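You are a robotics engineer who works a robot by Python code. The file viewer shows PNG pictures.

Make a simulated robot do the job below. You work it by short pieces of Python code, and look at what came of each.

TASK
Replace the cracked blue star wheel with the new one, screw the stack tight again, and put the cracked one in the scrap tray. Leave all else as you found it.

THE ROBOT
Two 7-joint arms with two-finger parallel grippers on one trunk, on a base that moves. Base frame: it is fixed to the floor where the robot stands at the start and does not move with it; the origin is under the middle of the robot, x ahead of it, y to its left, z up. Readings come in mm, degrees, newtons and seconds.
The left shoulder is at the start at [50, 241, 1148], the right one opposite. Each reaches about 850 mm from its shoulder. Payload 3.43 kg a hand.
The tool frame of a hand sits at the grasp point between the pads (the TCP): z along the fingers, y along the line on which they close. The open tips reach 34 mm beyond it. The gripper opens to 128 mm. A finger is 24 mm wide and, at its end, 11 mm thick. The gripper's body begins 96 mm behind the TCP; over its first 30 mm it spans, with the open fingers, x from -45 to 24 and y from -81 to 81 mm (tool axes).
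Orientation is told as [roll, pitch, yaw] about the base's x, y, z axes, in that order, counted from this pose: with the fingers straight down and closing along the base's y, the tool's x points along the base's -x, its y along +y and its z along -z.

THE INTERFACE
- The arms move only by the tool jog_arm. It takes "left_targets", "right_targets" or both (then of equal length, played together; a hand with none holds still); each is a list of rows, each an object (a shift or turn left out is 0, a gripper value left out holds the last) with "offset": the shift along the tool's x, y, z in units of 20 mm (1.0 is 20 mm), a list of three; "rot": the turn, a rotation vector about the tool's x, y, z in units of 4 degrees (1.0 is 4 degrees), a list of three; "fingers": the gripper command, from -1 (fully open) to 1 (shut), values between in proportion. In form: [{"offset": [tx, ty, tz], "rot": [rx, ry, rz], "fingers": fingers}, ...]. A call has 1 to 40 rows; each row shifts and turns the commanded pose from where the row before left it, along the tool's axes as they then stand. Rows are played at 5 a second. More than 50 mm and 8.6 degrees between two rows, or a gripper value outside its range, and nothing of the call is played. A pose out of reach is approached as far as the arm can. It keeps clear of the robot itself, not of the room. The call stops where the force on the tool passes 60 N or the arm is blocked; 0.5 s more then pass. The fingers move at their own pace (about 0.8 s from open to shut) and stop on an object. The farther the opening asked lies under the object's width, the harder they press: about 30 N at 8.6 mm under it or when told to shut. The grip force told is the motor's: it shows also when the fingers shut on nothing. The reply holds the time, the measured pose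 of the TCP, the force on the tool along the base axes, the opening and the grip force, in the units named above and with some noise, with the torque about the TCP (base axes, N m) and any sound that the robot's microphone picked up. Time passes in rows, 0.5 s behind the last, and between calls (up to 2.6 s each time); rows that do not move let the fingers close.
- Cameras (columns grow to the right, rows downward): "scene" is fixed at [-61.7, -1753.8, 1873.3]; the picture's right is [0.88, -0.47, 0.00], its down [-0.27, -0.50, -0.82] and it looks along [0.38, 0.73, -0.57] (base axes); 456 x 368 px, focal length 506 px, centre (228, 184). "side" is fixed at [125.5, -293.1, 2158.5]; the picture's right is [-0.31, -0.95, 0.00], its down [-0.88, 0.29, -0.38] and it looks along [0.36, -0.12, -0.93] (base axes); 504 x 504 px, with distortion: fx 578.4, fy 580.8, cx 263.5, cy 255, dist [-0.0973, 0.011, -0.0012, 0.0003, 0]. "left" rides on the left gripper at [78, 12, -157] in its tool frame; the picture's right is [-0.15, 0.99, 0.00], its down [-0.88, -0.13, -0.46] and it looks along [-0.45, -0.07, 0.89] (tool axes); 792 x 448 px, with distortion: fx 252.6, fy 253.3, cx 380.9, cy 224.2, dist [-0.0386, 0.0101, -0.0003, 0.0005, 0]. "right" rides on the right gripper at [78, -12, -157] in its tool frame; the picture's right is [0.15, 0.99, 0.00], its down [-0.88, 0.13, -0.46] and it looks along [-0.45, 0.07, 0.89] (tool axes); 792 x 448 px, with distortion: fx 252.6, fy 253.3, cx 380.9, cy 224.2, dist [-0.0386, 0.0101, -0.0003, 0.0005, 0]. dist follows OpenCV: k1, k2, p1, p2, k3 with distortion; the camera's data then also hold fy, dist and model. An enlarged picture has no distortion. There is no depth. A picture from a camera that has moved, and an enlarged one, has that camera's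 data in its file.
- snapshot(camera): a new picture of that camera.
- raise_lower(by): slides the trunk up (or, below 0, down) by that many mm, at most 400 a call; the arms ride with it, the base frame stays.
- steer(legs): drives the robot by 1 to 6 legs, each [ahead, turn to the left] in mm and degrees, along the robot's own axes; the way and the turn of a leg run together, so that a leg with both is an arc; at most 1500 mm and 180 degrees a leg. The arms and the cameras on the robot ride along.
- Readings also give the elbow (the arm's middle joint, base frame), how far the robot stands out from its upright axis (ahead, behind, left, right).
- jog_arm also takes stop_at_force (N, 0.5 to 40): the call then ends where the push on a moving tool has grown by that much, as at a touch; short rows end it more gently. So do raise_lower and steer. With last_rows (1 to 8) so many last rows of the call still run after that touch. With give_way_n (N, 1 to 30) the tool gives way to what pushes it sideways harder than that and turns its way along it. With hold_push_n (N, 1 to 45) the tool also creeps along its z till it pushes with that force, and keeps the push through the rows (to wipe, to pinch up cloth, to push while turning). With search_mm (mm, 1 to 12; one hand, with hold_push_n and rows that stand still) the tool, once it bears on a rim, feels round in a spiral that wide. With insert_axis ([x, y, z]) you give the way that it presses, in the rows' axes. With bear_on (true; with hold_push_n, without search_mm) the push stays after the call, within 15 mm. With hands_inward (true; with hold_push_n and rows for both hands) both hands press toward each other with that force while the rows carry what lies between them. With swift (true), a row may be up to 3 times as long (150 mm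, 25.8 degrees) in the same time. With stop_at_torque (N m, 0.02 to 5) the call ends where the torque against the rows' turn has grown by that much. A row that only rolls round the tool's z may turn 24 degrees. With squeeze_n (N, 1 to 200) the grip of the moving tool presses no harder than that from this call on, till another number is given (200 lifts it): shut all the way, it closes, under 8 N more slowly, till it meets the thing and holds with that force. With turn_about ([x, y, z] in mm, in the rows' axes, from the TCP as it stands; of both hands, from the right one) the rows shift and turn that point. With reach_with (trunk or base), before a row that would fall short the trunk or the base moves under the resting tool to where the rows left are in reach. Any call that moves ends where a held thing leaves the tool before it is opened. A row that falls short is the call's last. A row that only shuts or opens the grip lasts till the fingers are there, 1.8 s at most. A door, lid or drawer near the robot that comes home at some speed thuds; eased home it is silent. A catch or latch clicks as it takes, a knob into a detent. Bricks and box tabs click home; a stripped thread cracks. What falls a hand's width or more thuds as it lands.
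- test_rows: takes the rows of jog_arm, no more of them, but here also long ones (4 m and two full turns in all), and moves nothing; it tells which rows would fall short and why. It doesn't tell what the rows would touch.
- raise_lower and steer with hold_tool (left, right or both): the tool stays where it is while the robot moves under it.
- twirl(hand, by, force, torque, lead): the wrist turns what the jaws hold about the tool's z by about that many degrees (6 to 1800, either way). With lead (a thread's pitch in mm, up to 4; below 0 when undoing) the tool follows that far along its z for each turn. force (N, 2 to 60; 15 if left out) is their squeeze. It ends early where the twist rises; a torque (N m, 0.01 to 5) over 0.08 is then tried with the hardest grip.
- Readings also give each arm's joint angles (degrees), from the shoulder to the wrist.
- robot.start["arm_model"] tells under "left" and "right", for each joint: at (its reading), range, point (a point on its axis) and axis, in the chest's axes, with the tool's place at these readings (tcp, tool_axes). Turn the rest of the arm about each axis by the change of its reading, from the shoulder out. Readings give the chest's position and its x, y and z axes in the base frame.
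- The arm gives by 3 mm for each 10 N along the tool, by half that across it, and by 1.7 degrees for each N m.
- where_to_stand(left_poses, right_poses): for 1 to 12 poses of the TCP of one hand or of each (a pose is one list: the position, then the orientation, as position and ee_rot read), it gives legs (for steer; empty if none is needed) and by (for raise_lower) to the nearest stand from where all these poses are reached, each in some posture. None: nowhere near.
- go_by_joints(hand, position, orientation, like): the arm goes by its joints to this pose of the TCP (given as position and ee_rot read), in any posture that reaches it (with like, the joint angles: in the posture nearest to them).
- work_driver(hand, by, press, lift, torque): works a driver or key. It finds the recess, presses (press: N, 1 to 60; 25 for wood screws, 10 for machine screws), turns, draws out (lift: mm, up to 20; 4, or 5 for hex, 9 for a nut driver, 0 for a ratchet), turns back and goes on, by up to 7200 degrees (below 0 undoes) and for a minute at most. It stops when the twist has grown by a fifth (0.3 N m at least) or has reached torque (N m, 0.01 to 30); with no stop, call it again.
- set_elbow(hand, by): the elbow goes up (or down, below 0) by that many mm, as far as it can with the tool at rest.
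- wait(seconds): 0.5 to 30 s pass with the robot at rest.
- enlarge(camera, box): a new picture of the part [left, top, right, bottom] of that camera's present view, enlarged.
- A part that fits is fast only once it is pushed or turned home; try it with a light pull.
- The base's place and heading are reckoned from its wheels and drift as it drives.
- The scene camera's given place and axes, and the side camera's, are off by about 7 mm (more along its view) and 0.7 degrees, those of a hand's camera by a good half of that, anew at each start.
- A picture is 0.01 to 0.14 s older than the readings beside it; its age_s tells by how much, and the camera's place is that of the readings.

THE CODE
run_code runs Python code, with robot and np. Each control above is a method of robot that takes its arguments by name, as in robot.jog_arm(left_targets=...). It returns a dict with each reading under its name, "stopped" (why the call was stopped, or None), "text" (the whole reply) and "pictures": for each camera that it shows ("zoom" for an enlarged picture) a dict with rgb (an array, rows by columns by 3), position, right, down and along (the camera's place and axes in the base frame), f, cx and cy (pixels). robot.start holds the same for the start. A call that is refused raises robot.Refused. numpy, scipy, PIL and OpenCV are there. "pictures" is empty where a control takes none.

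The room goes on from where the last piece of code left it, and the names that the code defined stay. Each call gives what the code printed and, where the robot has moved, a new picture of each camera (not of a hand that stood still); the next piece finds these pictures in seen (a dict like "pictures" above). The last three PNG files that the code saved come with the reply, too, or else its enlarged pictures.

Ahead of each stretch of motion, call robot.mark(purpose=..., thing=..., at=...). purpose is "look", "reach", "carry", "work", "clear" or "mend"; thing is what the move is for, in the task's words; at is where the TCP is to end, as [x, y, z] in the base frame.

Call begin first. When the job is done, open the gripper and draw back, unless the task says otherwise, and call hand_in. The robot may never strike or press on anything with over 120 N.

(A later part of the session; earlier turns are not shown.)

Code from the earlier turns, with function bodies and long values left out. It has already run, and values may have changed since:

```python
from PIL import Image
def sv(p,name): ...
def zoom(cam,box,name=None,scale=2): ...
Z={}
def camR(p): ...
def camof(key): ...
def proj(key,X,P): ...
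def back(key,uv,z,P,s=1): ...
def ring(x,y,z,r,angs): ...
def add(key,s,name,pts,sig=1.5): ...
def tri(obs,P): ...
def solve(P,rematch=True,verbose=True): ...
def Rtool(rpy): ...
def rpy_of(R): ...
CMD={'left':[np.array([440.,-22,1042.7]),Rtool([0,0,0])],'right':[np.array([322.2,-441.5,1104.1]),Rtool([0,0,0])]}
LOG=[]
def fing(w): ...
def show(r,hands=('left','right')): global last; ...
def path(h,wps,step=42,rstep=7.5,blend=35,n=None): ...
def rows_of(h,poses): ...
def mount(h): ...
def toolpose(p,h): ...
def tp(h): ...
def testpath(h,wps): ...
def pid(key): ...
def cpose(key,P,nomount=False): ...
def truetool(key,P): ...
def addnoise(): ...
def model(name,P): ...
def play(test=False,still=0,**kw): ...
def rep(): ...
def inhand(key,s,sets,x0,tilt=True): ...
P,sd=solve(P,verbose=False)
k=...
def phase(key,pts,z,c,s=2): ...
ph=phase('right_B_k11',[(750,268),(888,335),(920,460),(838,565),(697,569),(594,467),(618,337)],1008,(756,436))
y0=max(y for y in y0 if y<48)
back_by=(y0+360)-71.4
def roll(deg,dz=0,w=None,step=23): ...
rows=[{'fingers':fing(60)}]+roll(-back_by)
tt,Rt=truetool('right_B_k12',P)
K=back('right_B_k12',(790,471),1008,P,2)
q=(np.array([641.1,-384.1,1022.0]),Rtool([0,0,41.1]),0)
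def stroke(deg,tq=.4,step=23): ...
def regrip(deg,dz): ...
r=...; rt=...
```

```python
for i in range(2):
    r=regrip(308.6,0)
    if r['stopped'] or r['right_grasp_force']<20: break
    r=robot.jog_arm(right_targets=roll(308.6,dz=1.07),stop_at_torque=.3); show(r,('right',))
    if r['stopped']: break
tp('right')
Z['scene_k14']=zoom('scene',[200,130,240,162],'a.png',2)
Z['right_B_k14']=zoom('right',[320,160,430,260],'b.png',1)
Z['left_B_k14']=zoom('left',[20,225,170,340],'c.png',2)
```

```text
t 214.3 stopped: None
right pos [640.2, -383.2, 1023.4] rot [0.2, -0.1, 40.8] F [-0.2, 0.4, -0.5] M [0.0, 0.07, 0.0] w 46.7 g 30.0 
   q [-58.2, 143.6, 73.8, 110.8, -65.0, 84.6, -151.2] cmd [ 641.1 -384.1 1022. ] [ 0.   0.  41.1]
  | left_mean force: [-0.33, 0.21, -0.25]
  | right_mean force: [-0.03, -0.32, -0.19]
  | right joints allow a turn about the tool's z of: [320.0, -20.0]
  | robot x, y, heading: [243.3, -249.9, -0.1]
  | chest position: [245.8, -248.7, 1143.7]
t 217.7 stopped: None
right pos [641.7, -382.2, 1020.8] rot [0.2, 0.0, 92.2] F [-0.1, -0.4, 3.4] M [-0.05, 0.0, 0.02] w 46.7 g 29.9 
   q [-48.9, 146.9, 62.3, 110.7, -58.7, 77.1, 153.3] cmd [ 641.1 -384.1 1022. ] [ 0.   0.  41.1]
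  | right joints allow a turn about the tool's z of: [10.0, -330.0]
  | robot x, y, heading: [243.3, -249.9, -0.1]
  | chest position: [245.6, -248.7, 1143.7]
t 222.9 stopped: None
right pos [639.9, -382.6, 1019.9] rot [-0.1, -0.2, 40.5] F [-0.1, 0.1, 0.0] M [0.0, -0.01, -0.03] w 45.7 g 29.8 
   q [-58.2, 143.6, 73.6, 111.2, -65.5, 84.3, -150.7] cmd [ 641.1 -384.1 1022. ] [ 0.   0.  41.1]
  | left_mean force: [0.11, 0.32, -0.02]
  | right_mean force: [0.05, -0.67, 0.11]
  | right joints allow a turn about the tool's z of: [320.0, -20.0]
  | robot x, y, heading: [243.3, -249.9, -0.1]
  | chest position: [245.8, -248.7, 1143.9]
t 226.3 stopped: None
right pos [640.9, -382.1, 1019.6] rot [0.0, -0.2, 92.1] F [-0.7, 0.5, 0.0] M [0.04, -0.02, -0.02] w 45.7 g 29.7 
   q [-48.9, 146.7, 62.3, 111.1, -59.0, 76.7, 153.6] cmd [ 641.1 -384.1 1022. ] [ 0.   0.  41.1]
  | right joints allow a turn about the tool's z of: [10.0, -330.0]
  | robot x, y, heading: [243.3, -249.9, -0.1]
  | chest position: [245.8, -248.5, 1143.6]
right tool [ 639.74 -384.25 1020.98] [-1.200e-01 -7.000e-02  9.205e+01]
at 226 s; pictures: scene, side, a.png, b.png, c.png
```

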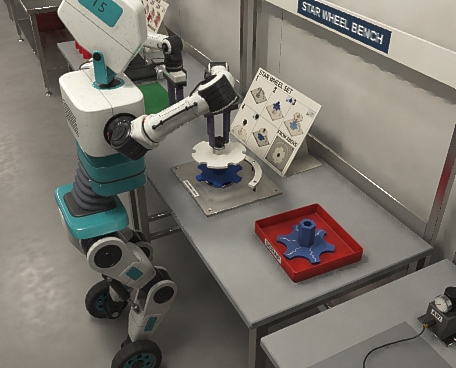

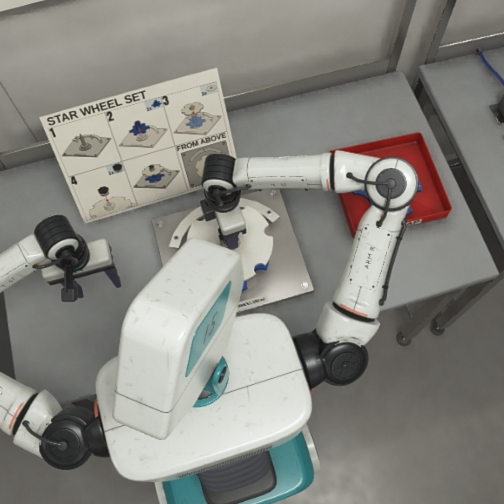

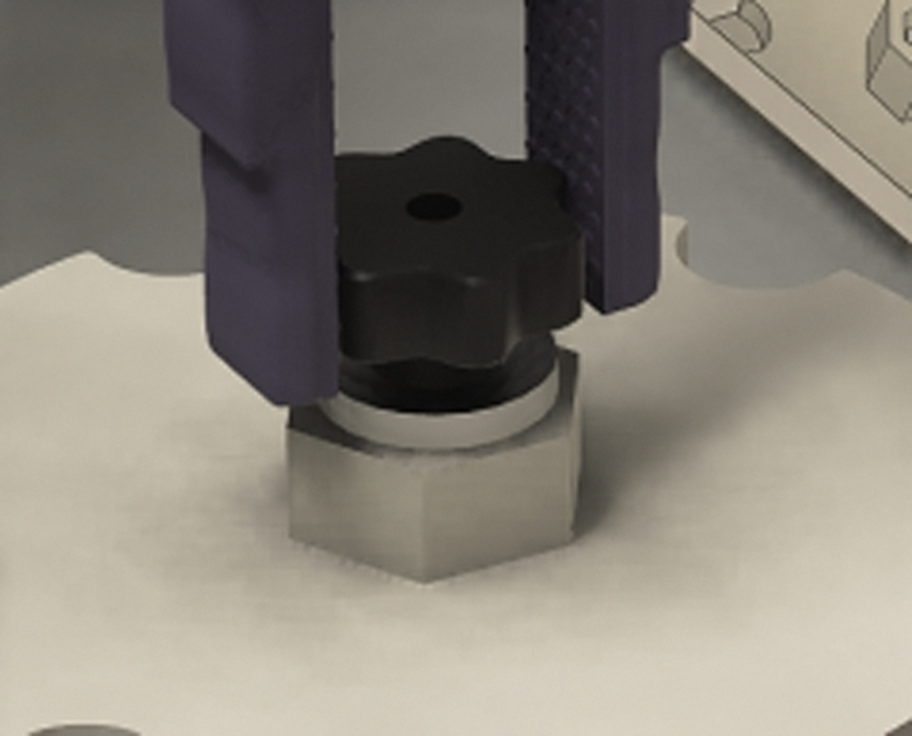

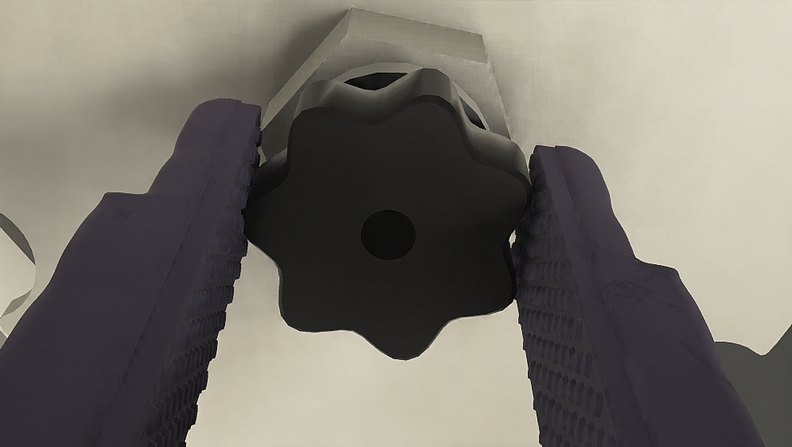

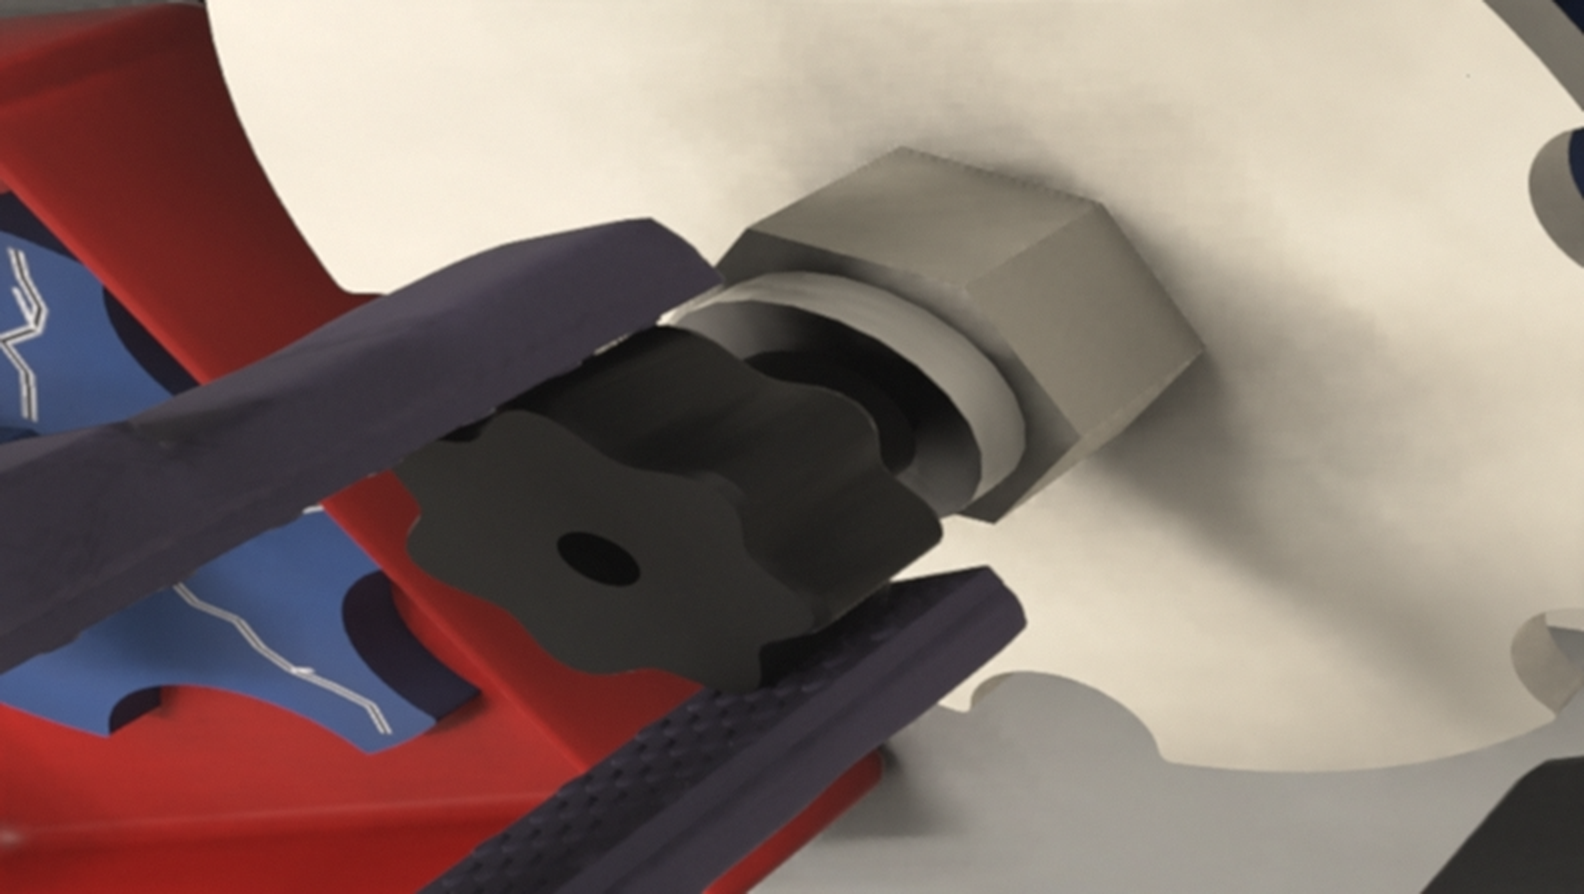

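```python
r=regrip(205.7,0)
if not r['stopped'] and r['right_grasp_force']>20:
    ya=r['right_ee_rot'][2]
    rows=[{'rot':[0,0,d/4],'offset':[0,0,d*1.25/360/20]} for d in [6,10,10,10,8,6]+[4]*34]
    r=robot.jog_arm(right_targets=rows,stop_at_torque=.8); show(r,('right',)); print('turned',(ya-r['right_ee_rot'][2])%360)
Z['scene_k15']=zoom('scene',[200,130,240,162],'a.png',2)
Z['right_B_k15']=zoom('right',[320,160,430,260],'b.png',1)
Z['left_B_k15']=zoom('left',[20,225,170,340],'c.png',2)
```

```text
t 231.1 stopped: None
right pos [640.2, -383.9, 1019.6] rot [-0.1, 0.2, -62.0] F [-2.6, 1.1, -0.1] M [0.02, -0.02, -0.03] w 45.9 g 29.2 
   q [-56.5, 144.1, 71.1, 110.9, -64.1, 82.8, -49.3] cmd [ 641.1 -384.1 1022. ] [ 0.   0.  41.1]
  | left_mean force: [0.34, -0.19, -0.01]
  | right_mean force: [-2.52, 1.08, 0.31]
  | right joints allow a turn about the tool's z of: [220.0, -120.0]
  | robot x, y, heading: [243.3, -249.9, -0.1]
  | chest position: [245.5, -248.4, 1143.9]
t 236.1 stopped: stopped in row 22 (right hand): the torque grew by the amount asked; the commanded pose is now the measured one
right pos [640.5, -383.7, 1019.3] rot [0.0, 0.1, -170.7] F [-0.3, 0.5, 0.4] M [0.0, 0.05, -0.28] w 46.6 g 30.6 
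   q [-49.3, 146.6, 62.5, 111.2, -59.4, 76.7, 56.6] cmd [ 641.1 -384.1 1022. ] [ 0.   0.  41.1]
  | right joints allow a turn about the tool's z of: [110.0, -230.0]
  | robot x, y, heading: [243.3, -249.9, -0.1]
  | chest position: [245.9, -248.4, 1145.1]
  | stopped in row 22 (right hand): the torque grew by the amount asked; the commanded pose is now the measured one
turned 108.69999999999999
at 236 s; pictures: scene, right, side, a.png, b.png, c.png
```

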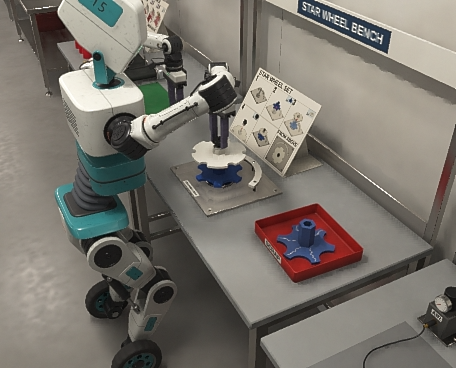

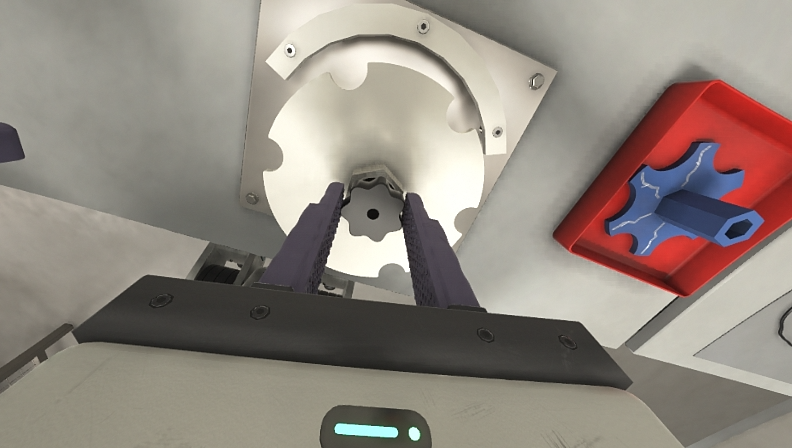

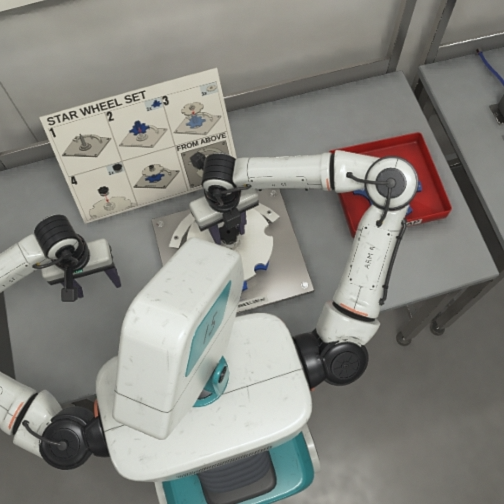

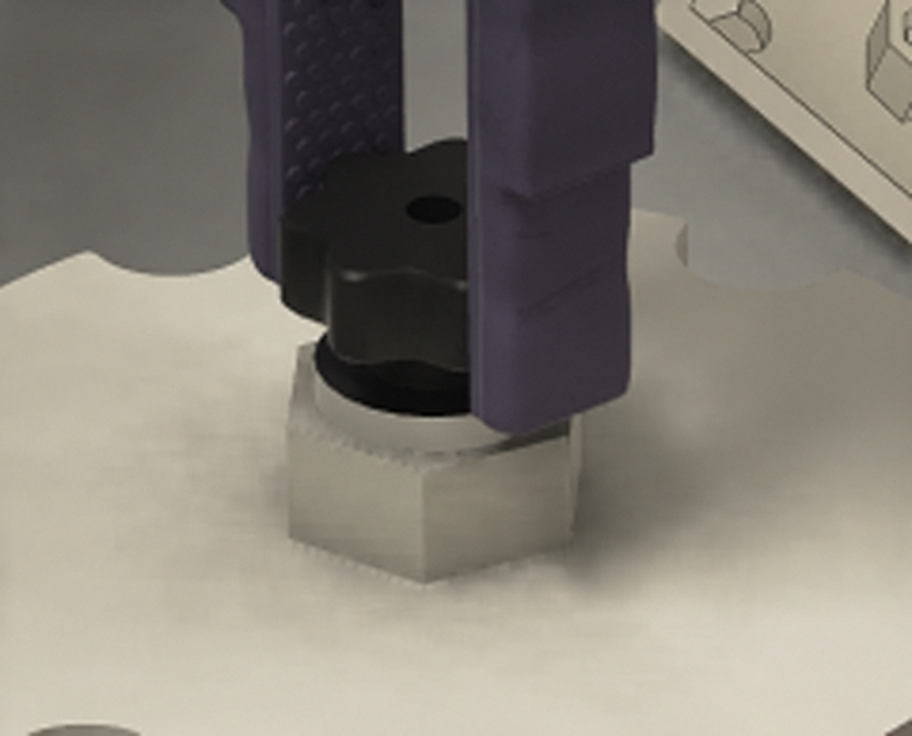

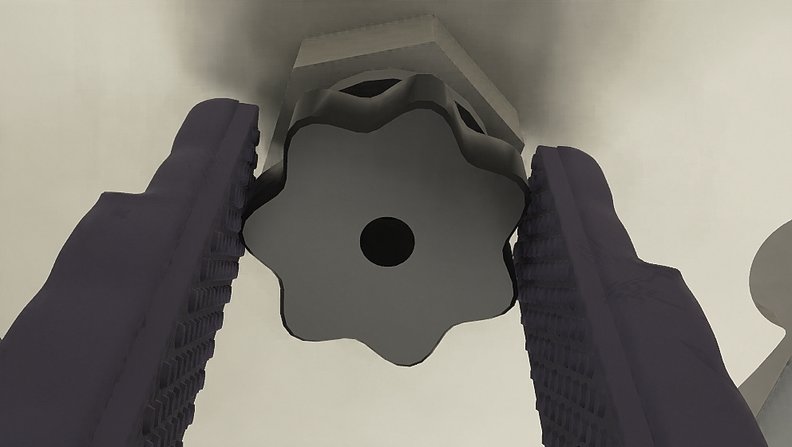

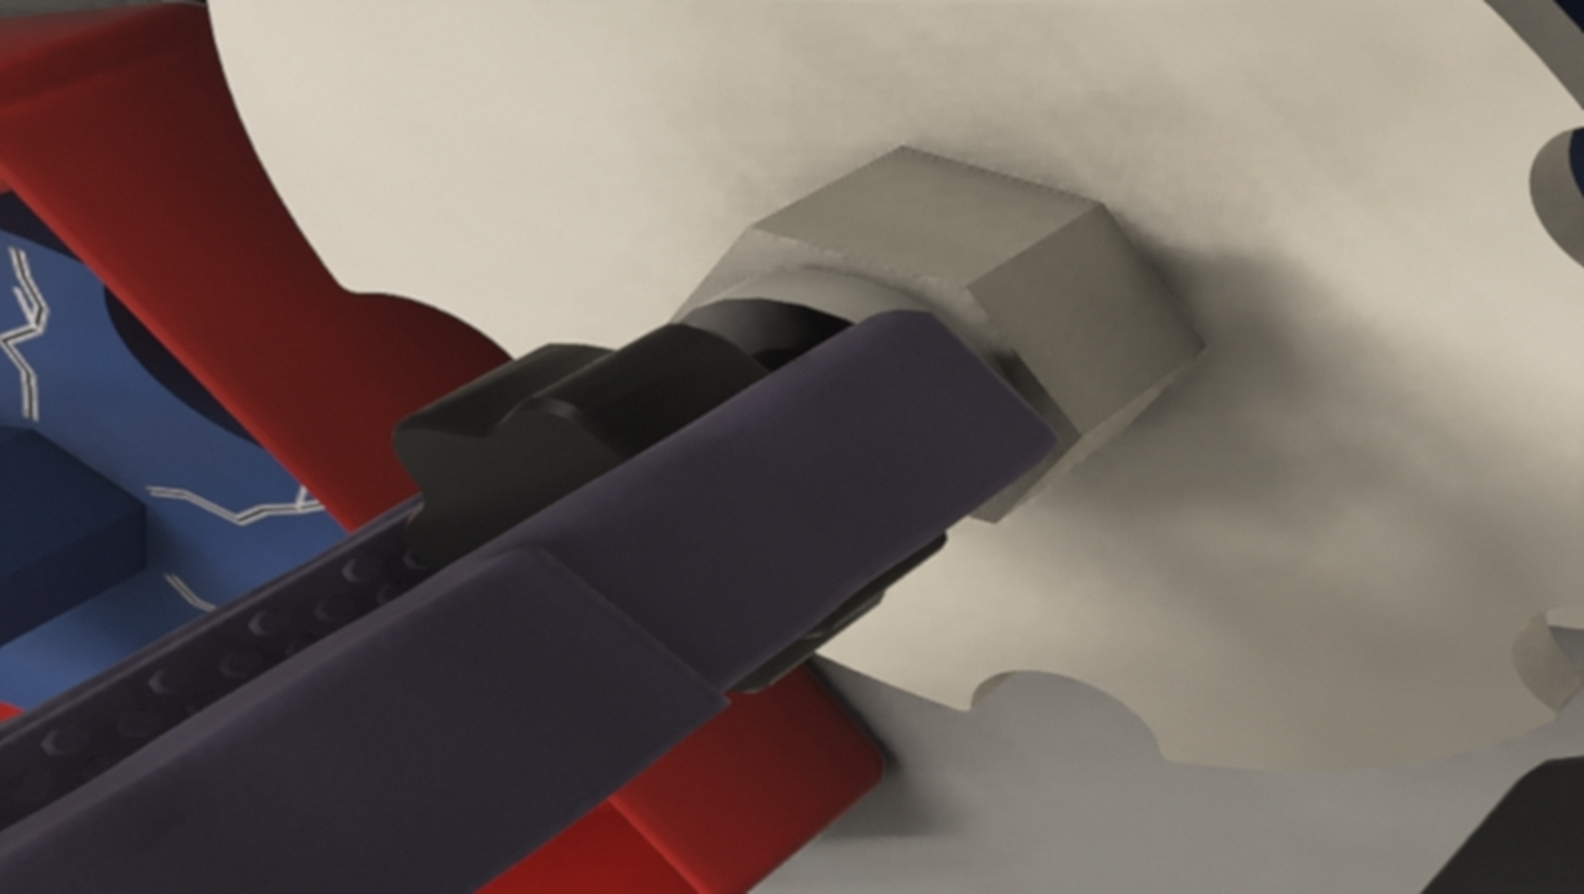

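```python
import cv2
print('orig',phase('right_B_k',[(775,571),(688,538),(653,455),(706,373),(812,366),(875,441),(856,528)],1005,(765.5,470.5)))
print('now',phase('right_B_k15',[(408,366),(290,336),(244,232),(300,124),(432,106),(528,190),(513,304)],1005,(387.5,242),s=1))
a=np.asarray(Z['scene_knob']['rgb'])[50:310,120:320];b=np.asarray(Z['scene_k15']['rgb'])[50:310,120:320]
im=(255*(np.hstack([a,b])/255.)**.6).astype(np.uint8); Image.fromarray(im).resize((1600,1040),Image.LANCZOS).save('a.png')
print([l for r_ in LOG for l in r_['text'].split('\n') if 'sound' in l or 'heard' in l])
```

```text
orig -2.448304033405832
now 0.3554235089979461
[]
at 236 s; pictures: a.png
```

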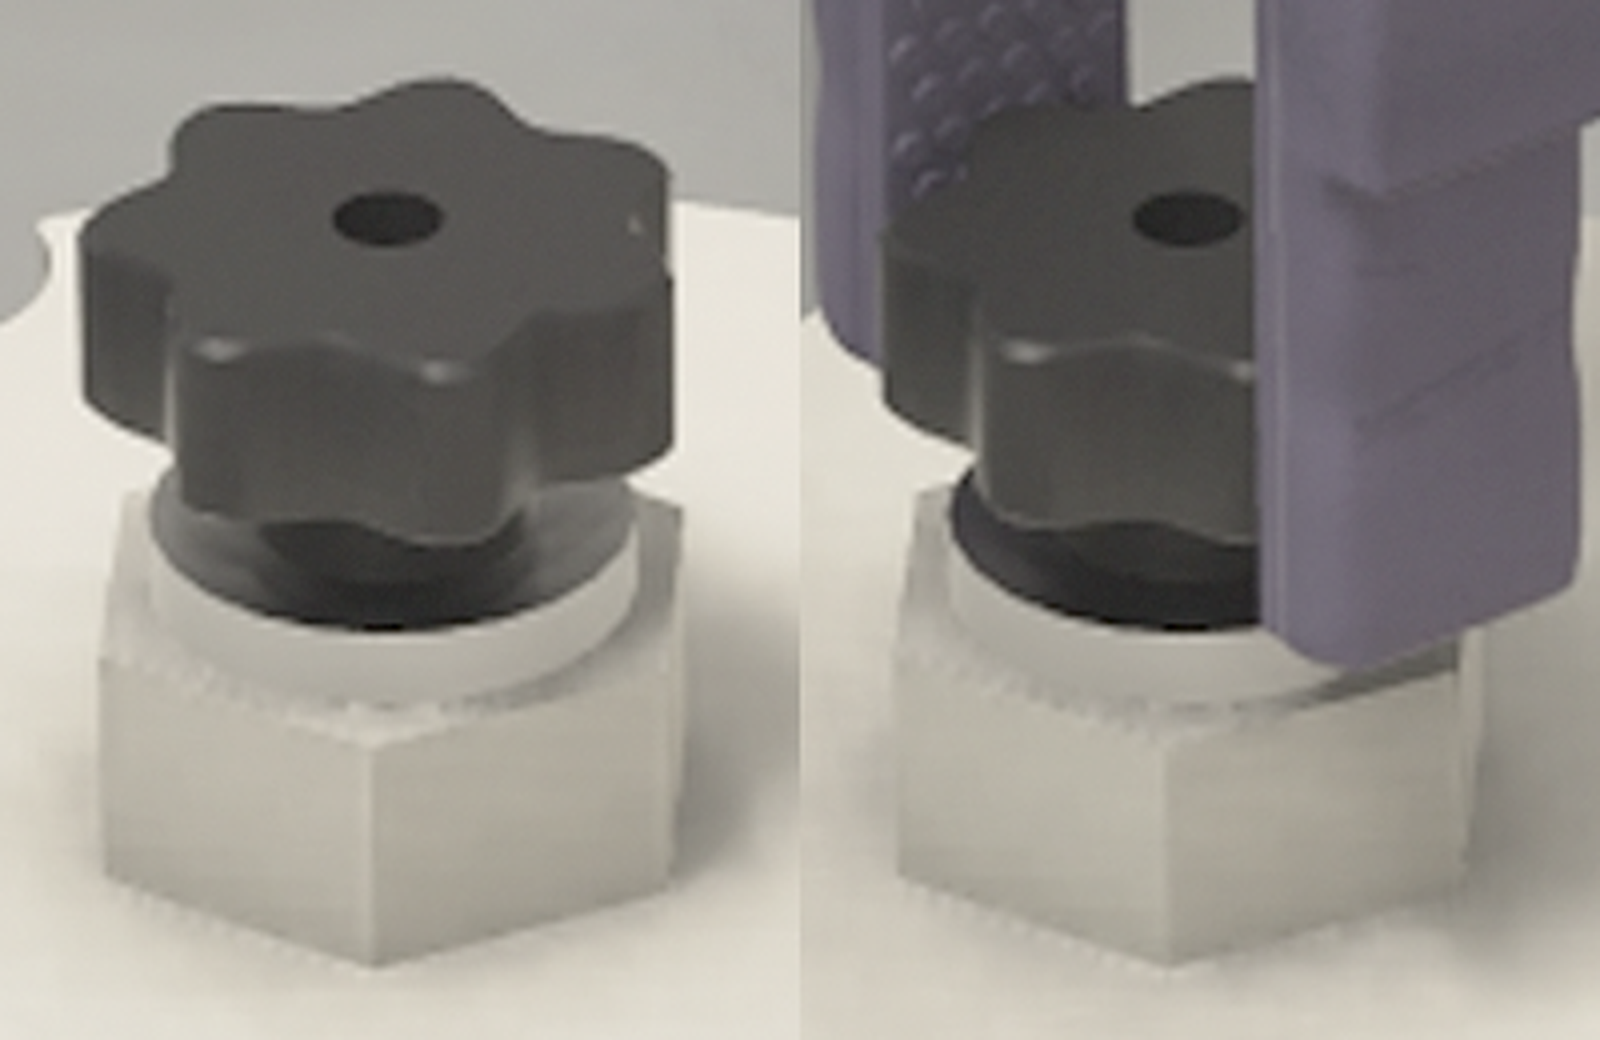

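```python
r=robot.jog_arm(right_targets=[{'rot':[0,0,1/4]}]*5,stop_at_torque=1.4); show(r,('right',))
Z['right_B_k16']=zoom('right',[320,160,430,260],'b.png',1)
Z['scene_k16']=zoom('scene',[200,130,240,162])
a=np.asarray(Z['scene_knob']['rgb'])[50:310,120:320];b=np.asarray(Z['scene_k16']['rgb'])[50:310,120:320]
im=(255*(np.hstack([a,b])/255.)**.6).astype(np.uint8); Image.fromarray(im).resize((1600,1040),Image.LANCZOS).save('a.png')
```

```text
t 237.5 stopped: None
right pos [640.3, -383.8, 1019.3] rot [-0.1, 0.2, -173.7] F [0.1, -0.6, -0.6] M [0.03, -0.02, 0.81] w 46.9 g 29.9 
   q [-48.7, 146.9, 61.7, 111.3, -59.1, 76.2, 59.4] cmd [ 641.1 -384.1 1022. ] [ 0.   0.  41.1]
  | right joints allow a turn about the tool's z of: [110.0, -240.0]
  | robot x, y, heading: [243.3, -249.9, -0.1]
  | chest position: [246.0, -248.4, 1145.1]
at 238 s; pictures: scene, side, b.png, a.png
```

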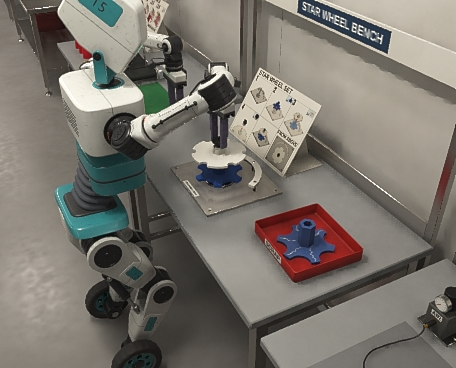

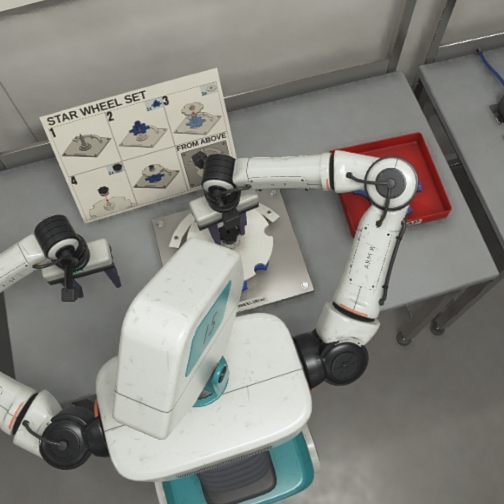

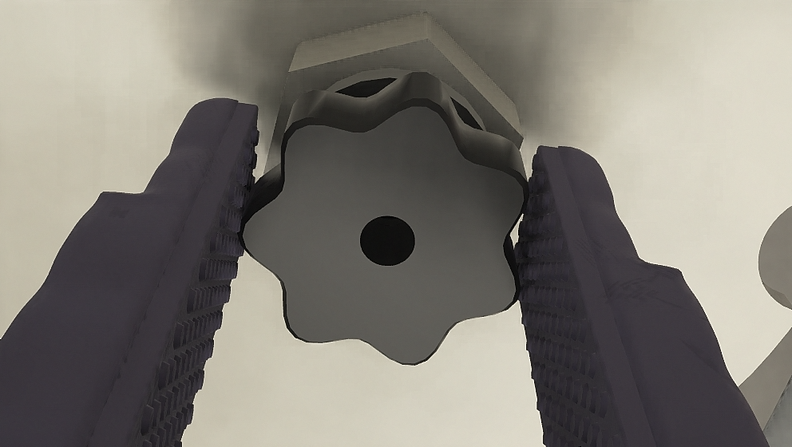

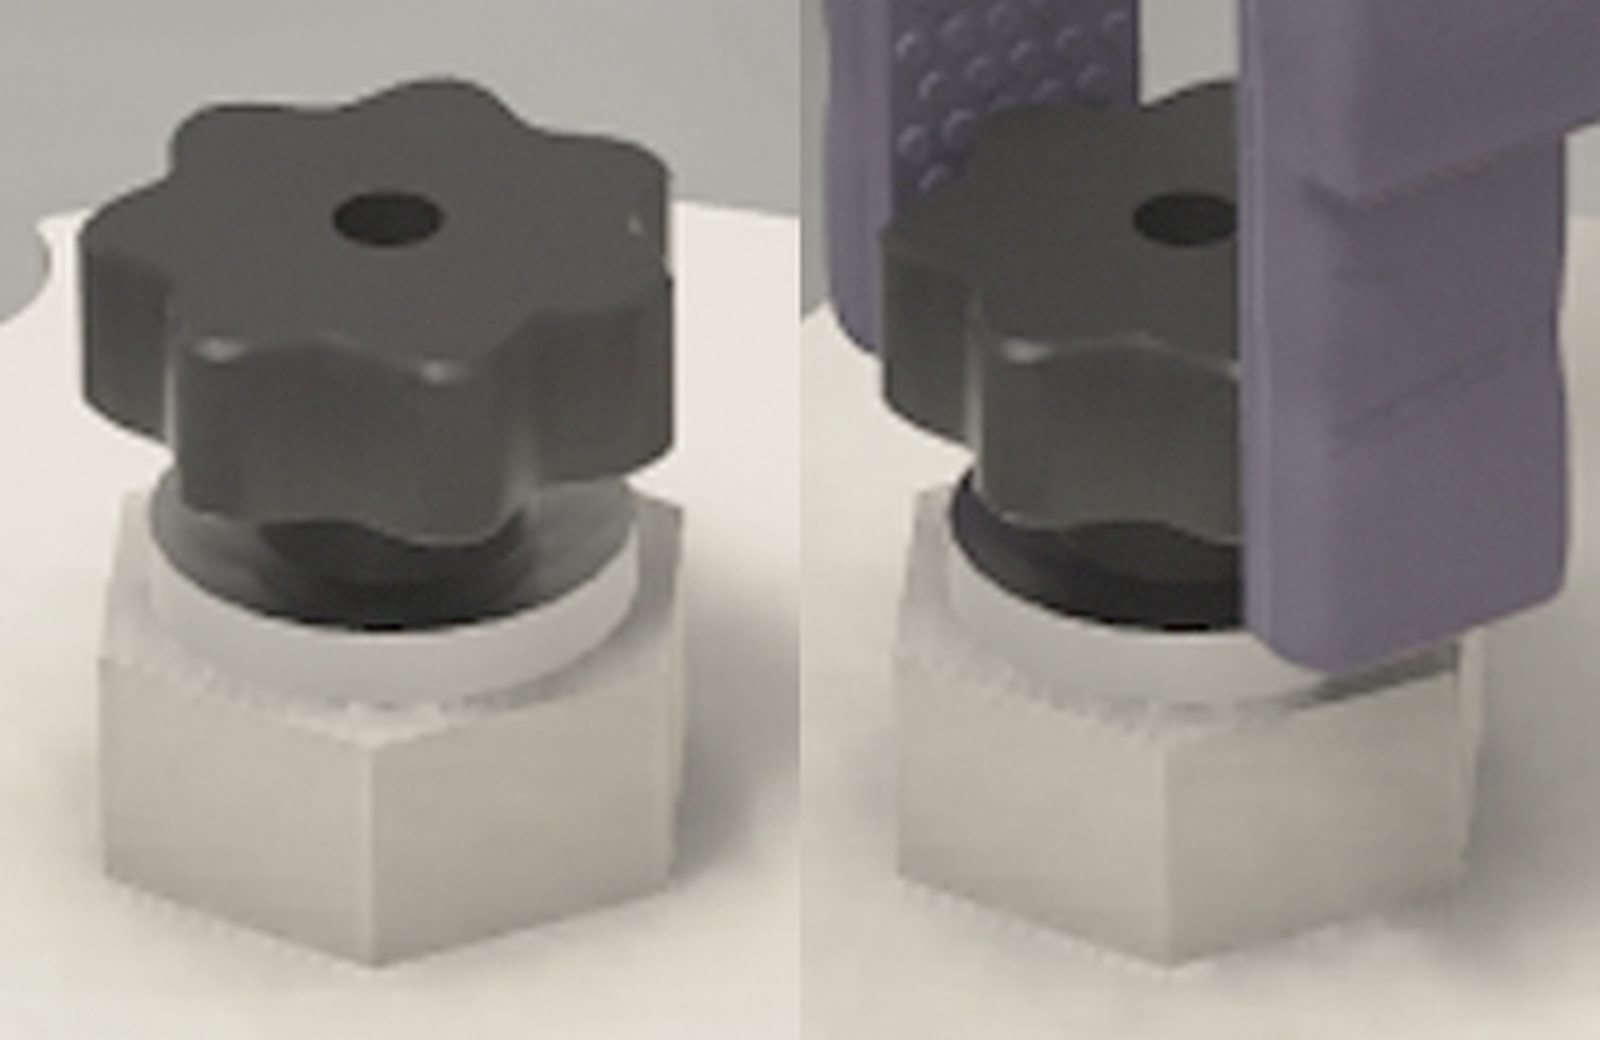

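```python
r=robot.jog_arm(right_targets=[{'rot':[0,0,1/4]}]*4,stop_at_torque=.4); show(r,('right',))
Z['right_B_k17']=zoom('right',[320,160,430,260],'b.png',1)
Z['scene_k17']=zoom('scene',[200,130,240,162])
a=np.asarray(Z['scene_knob']['rgb'])[50:310,120:320];b=np.asarray(Z['scene_k17']['rgb'])[50:310,120:320]
im=(255*(np.hstack([a,b])/255.)**.6).astype(np.uint8); Image.fromarray(im).resize((1600,1040),Image.LANCZOS).save('a.png')
```

```text
t 238.6 stopped: None
right pos [640.1, -383.8, 1019.3] rot [0.0, 0.3, -177.8] F [0.0, -0.8, 0.1] M [-0.04, 0.01, 0.71] w 47.2 g 30.0 
   q [-49.1, 146.7, 62.1, 111.5, -59.6, 76.3, 63.8] cmd [ 641.1 -384.1 1022. ] [ 0.   0.  41.1]
  | right joints allow a turn about the tool's z of: [100.0, -240.0]
  | robot x, y, heading: [243.3, -249.9, -0.1]
  | chest position: [245.4, -248.3, 1145.5]
at 239 s; pictures: scene, right, side, b.png, a.png
```

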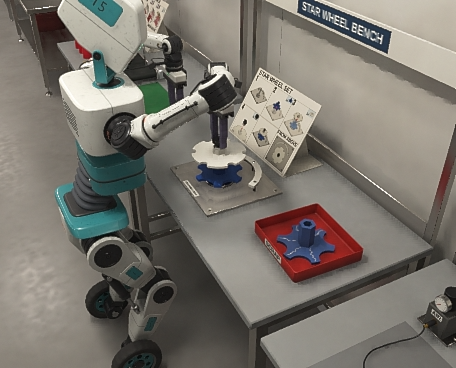

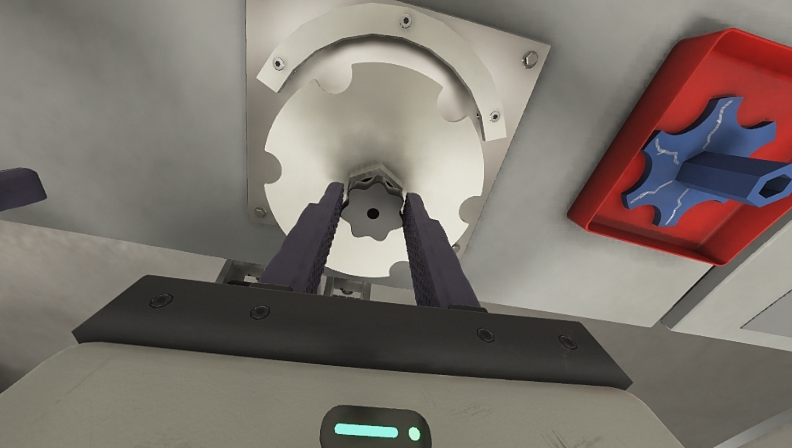

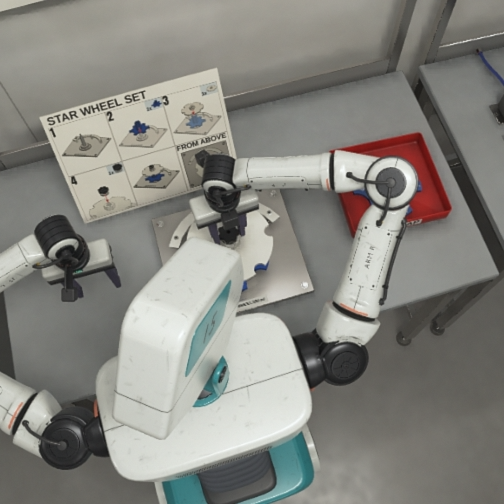

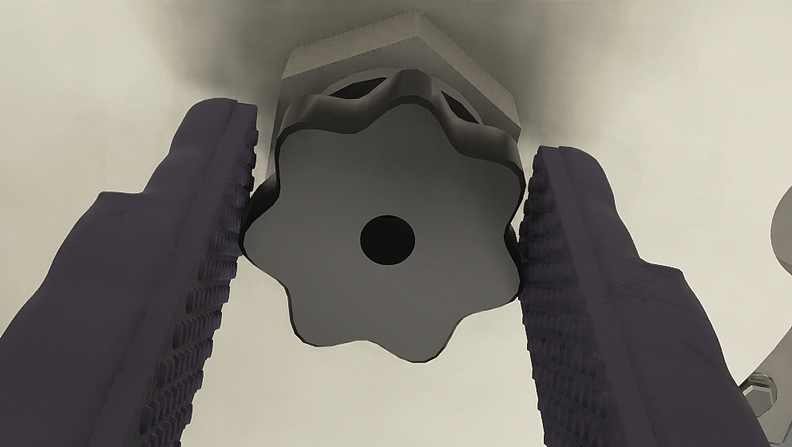

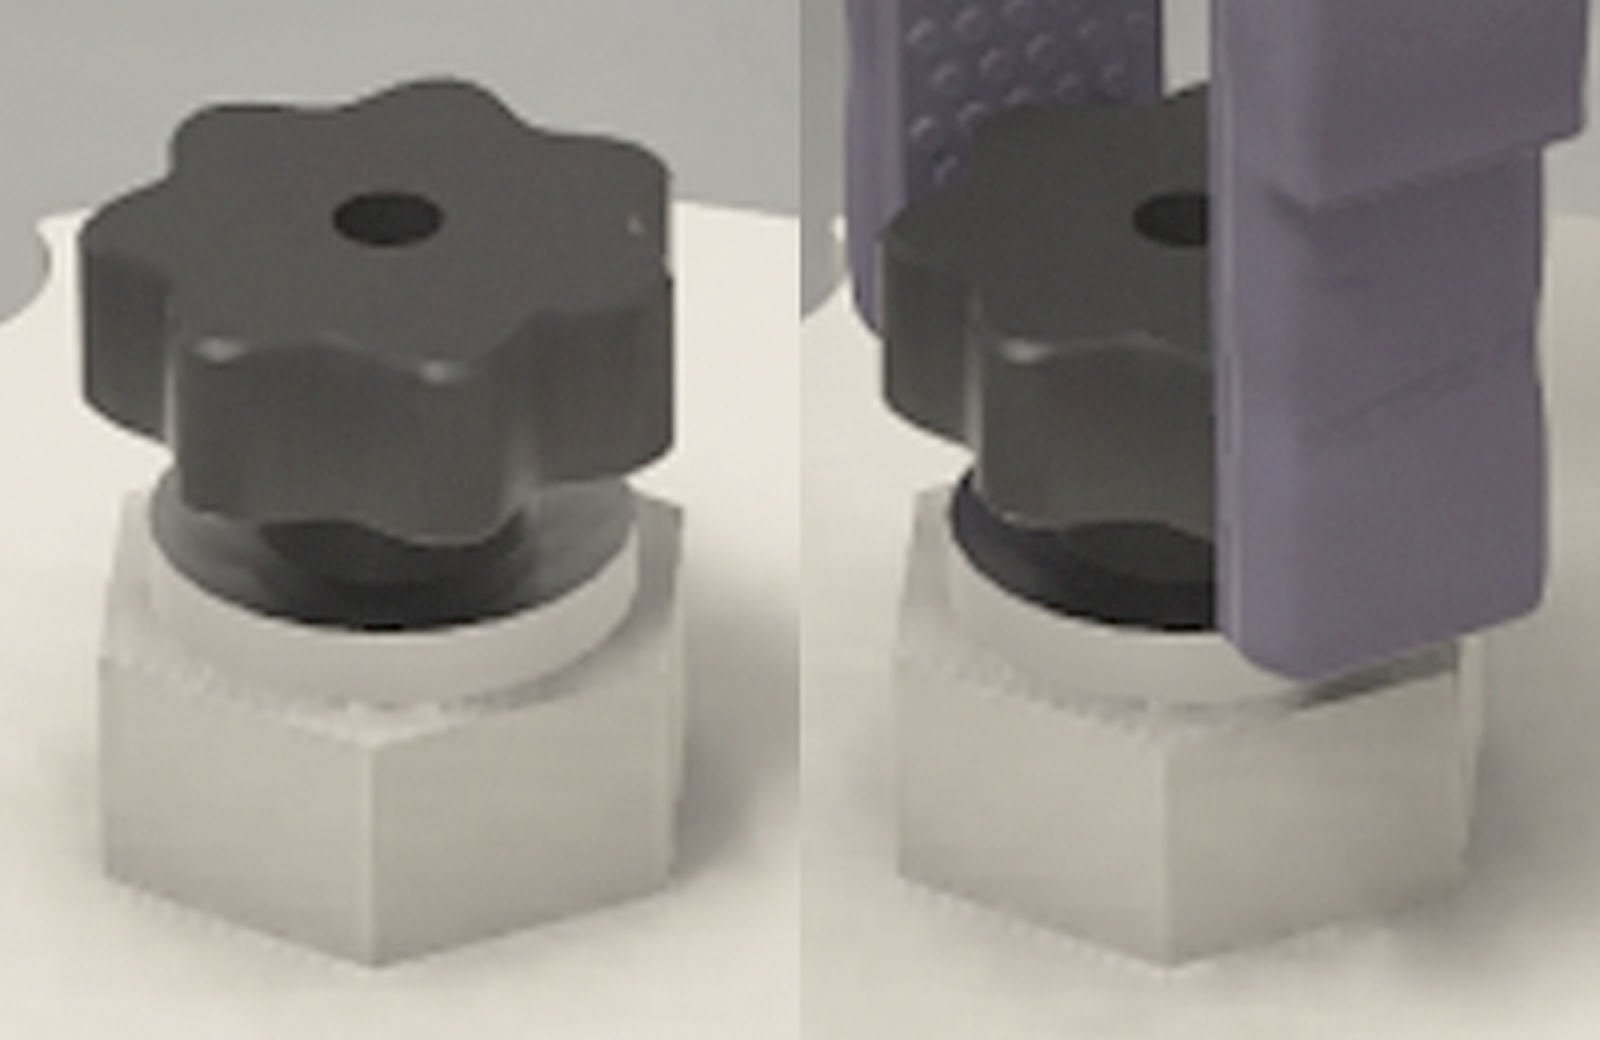

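```python
CMD['right']=[np.array([640.3,-383.8,1019.3]),Rtool([0,.2,-179.])]
robot.mark(purpose='clear',thing='knob on the star wheel stack',at=[560,-590,1115])
p,R=CMD['right']
pr=[(p,R,76)]+path('right',[([640.3,-383.8,1090],-179,76),([560,-590,1115],-179,100)],blend=25,step=40)
rt=play(test=True,right=pr)
if 'every row' in rt['text']: r=play(right=pr)
zoom('side',[145,120,470,340],'a.png',2)
zoom('left',[0,120,310,350],'b.png',2)
zoom('scene',[182,128,262,193],'c.png',2);
```

```text
every row is in reach
t 241.7 stopped: None
right pos [559.6, -588.7, 1113.5] rot [-0.5, 0.0, -179.3] F [-1.1, -0.1, 0.9] M [-0.01, 0.0, 0.02] w 100.0 g 0.1 
   q [-29.0, 106.9, 63.2, 118.0, -59.4, 109.9, 45.7] cmd [ 560. -590. 1115.] [   0.    0. -179.]
  | right joints allow a turn about the tool's z of: [130.0, -220.0]
  | robot x, y, heading: [243.3, -249.9, -0.1]
  | chest position: [245.4, -248.2, 1146.0]
at 242 s; pictures: scene, right, side, a.png, b.png, c.png
```

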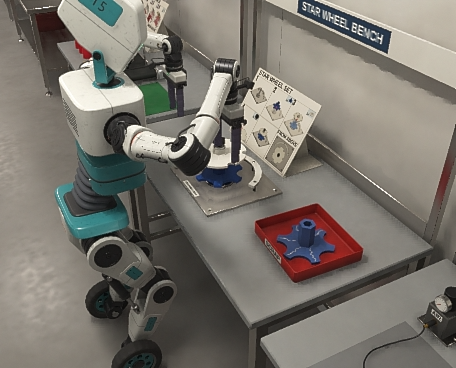

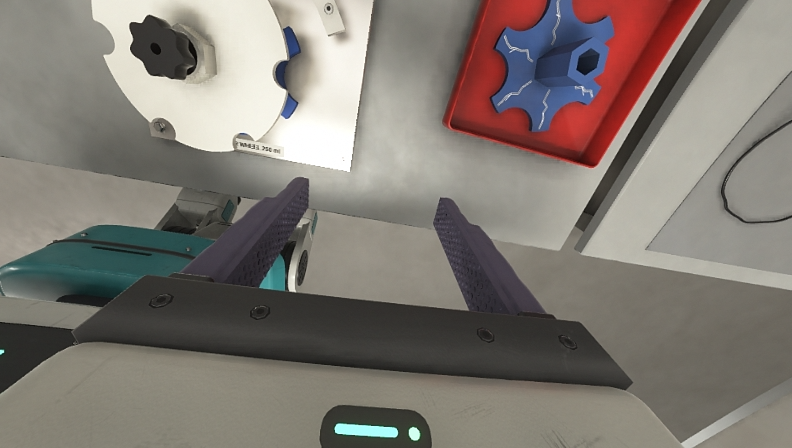

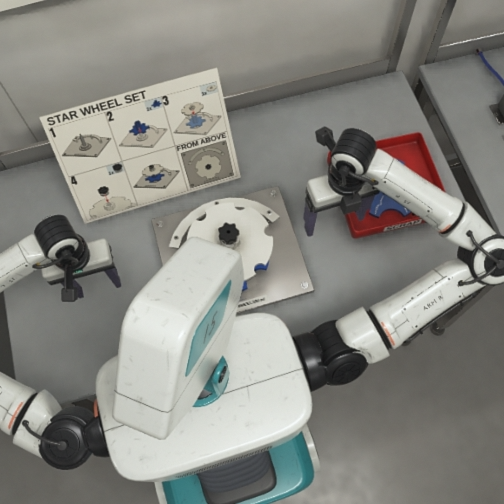

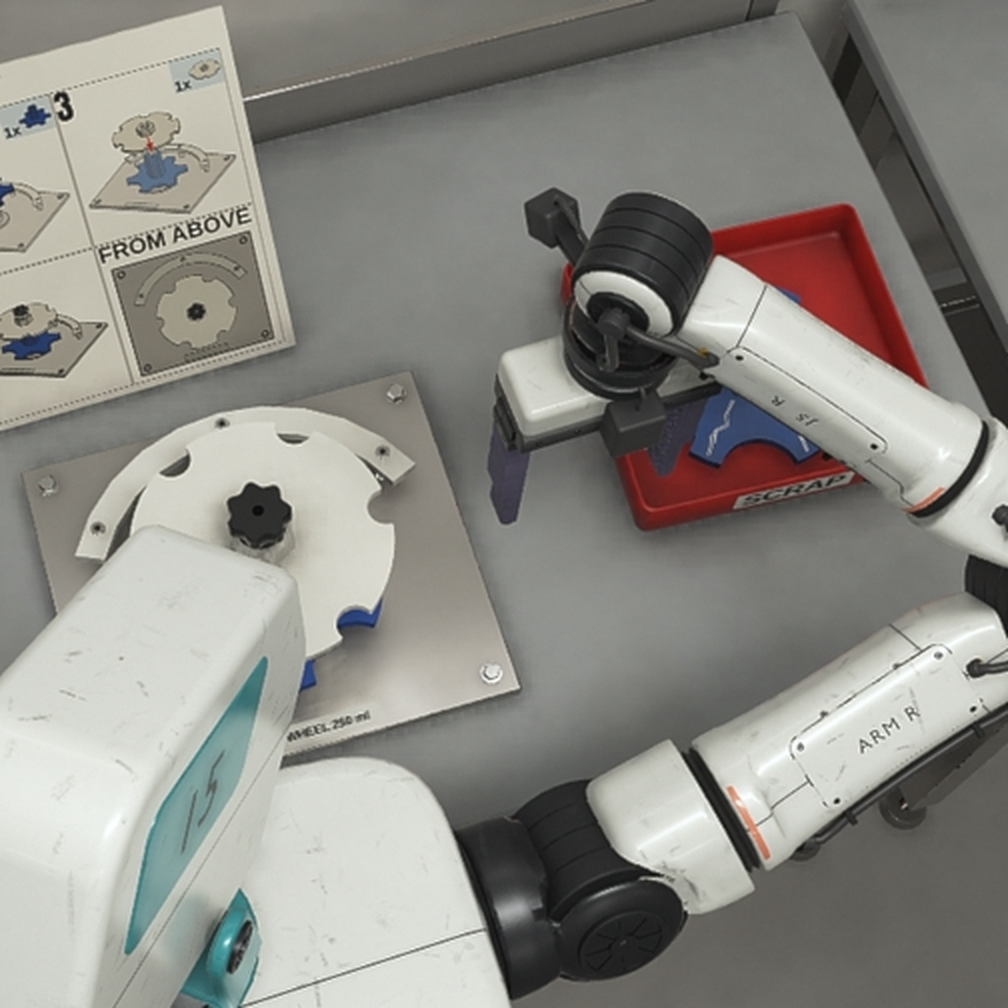

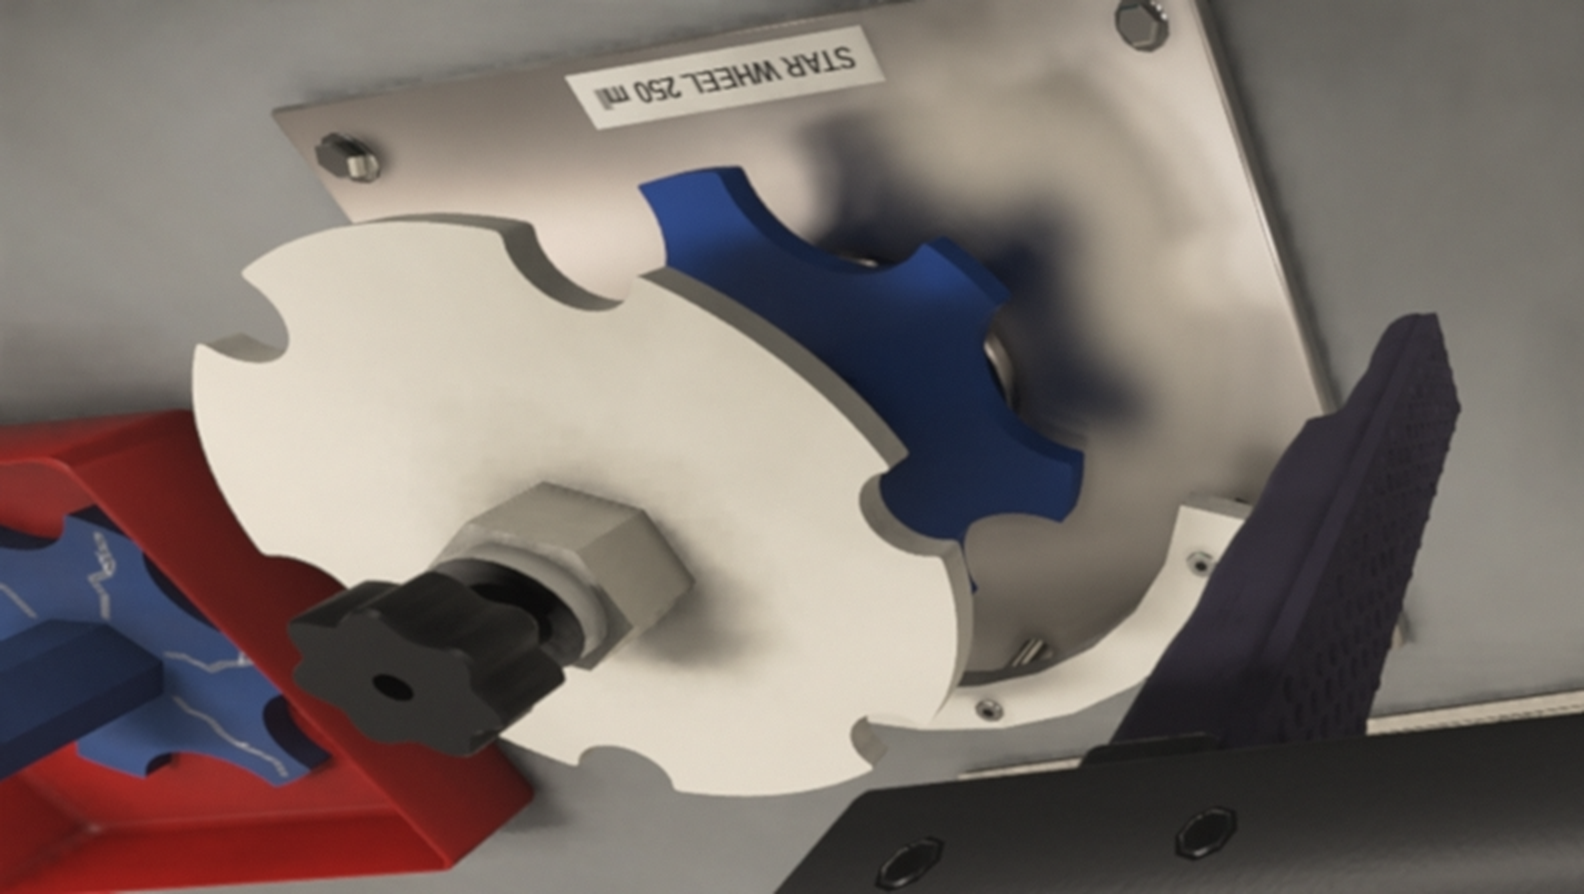

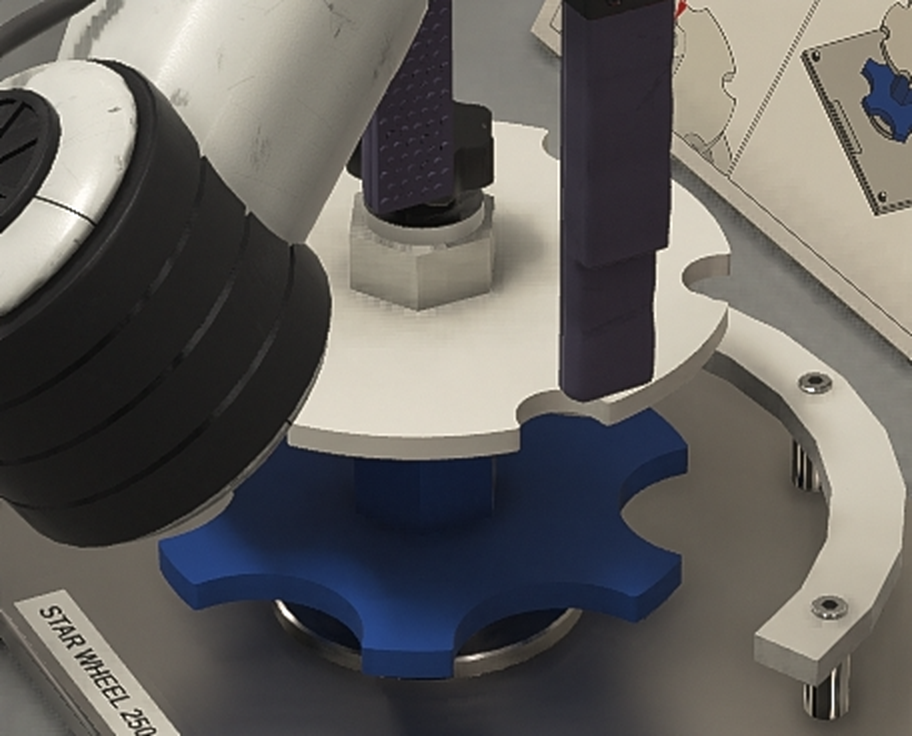

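Request:
hand_in()

```text
Handed in.
```

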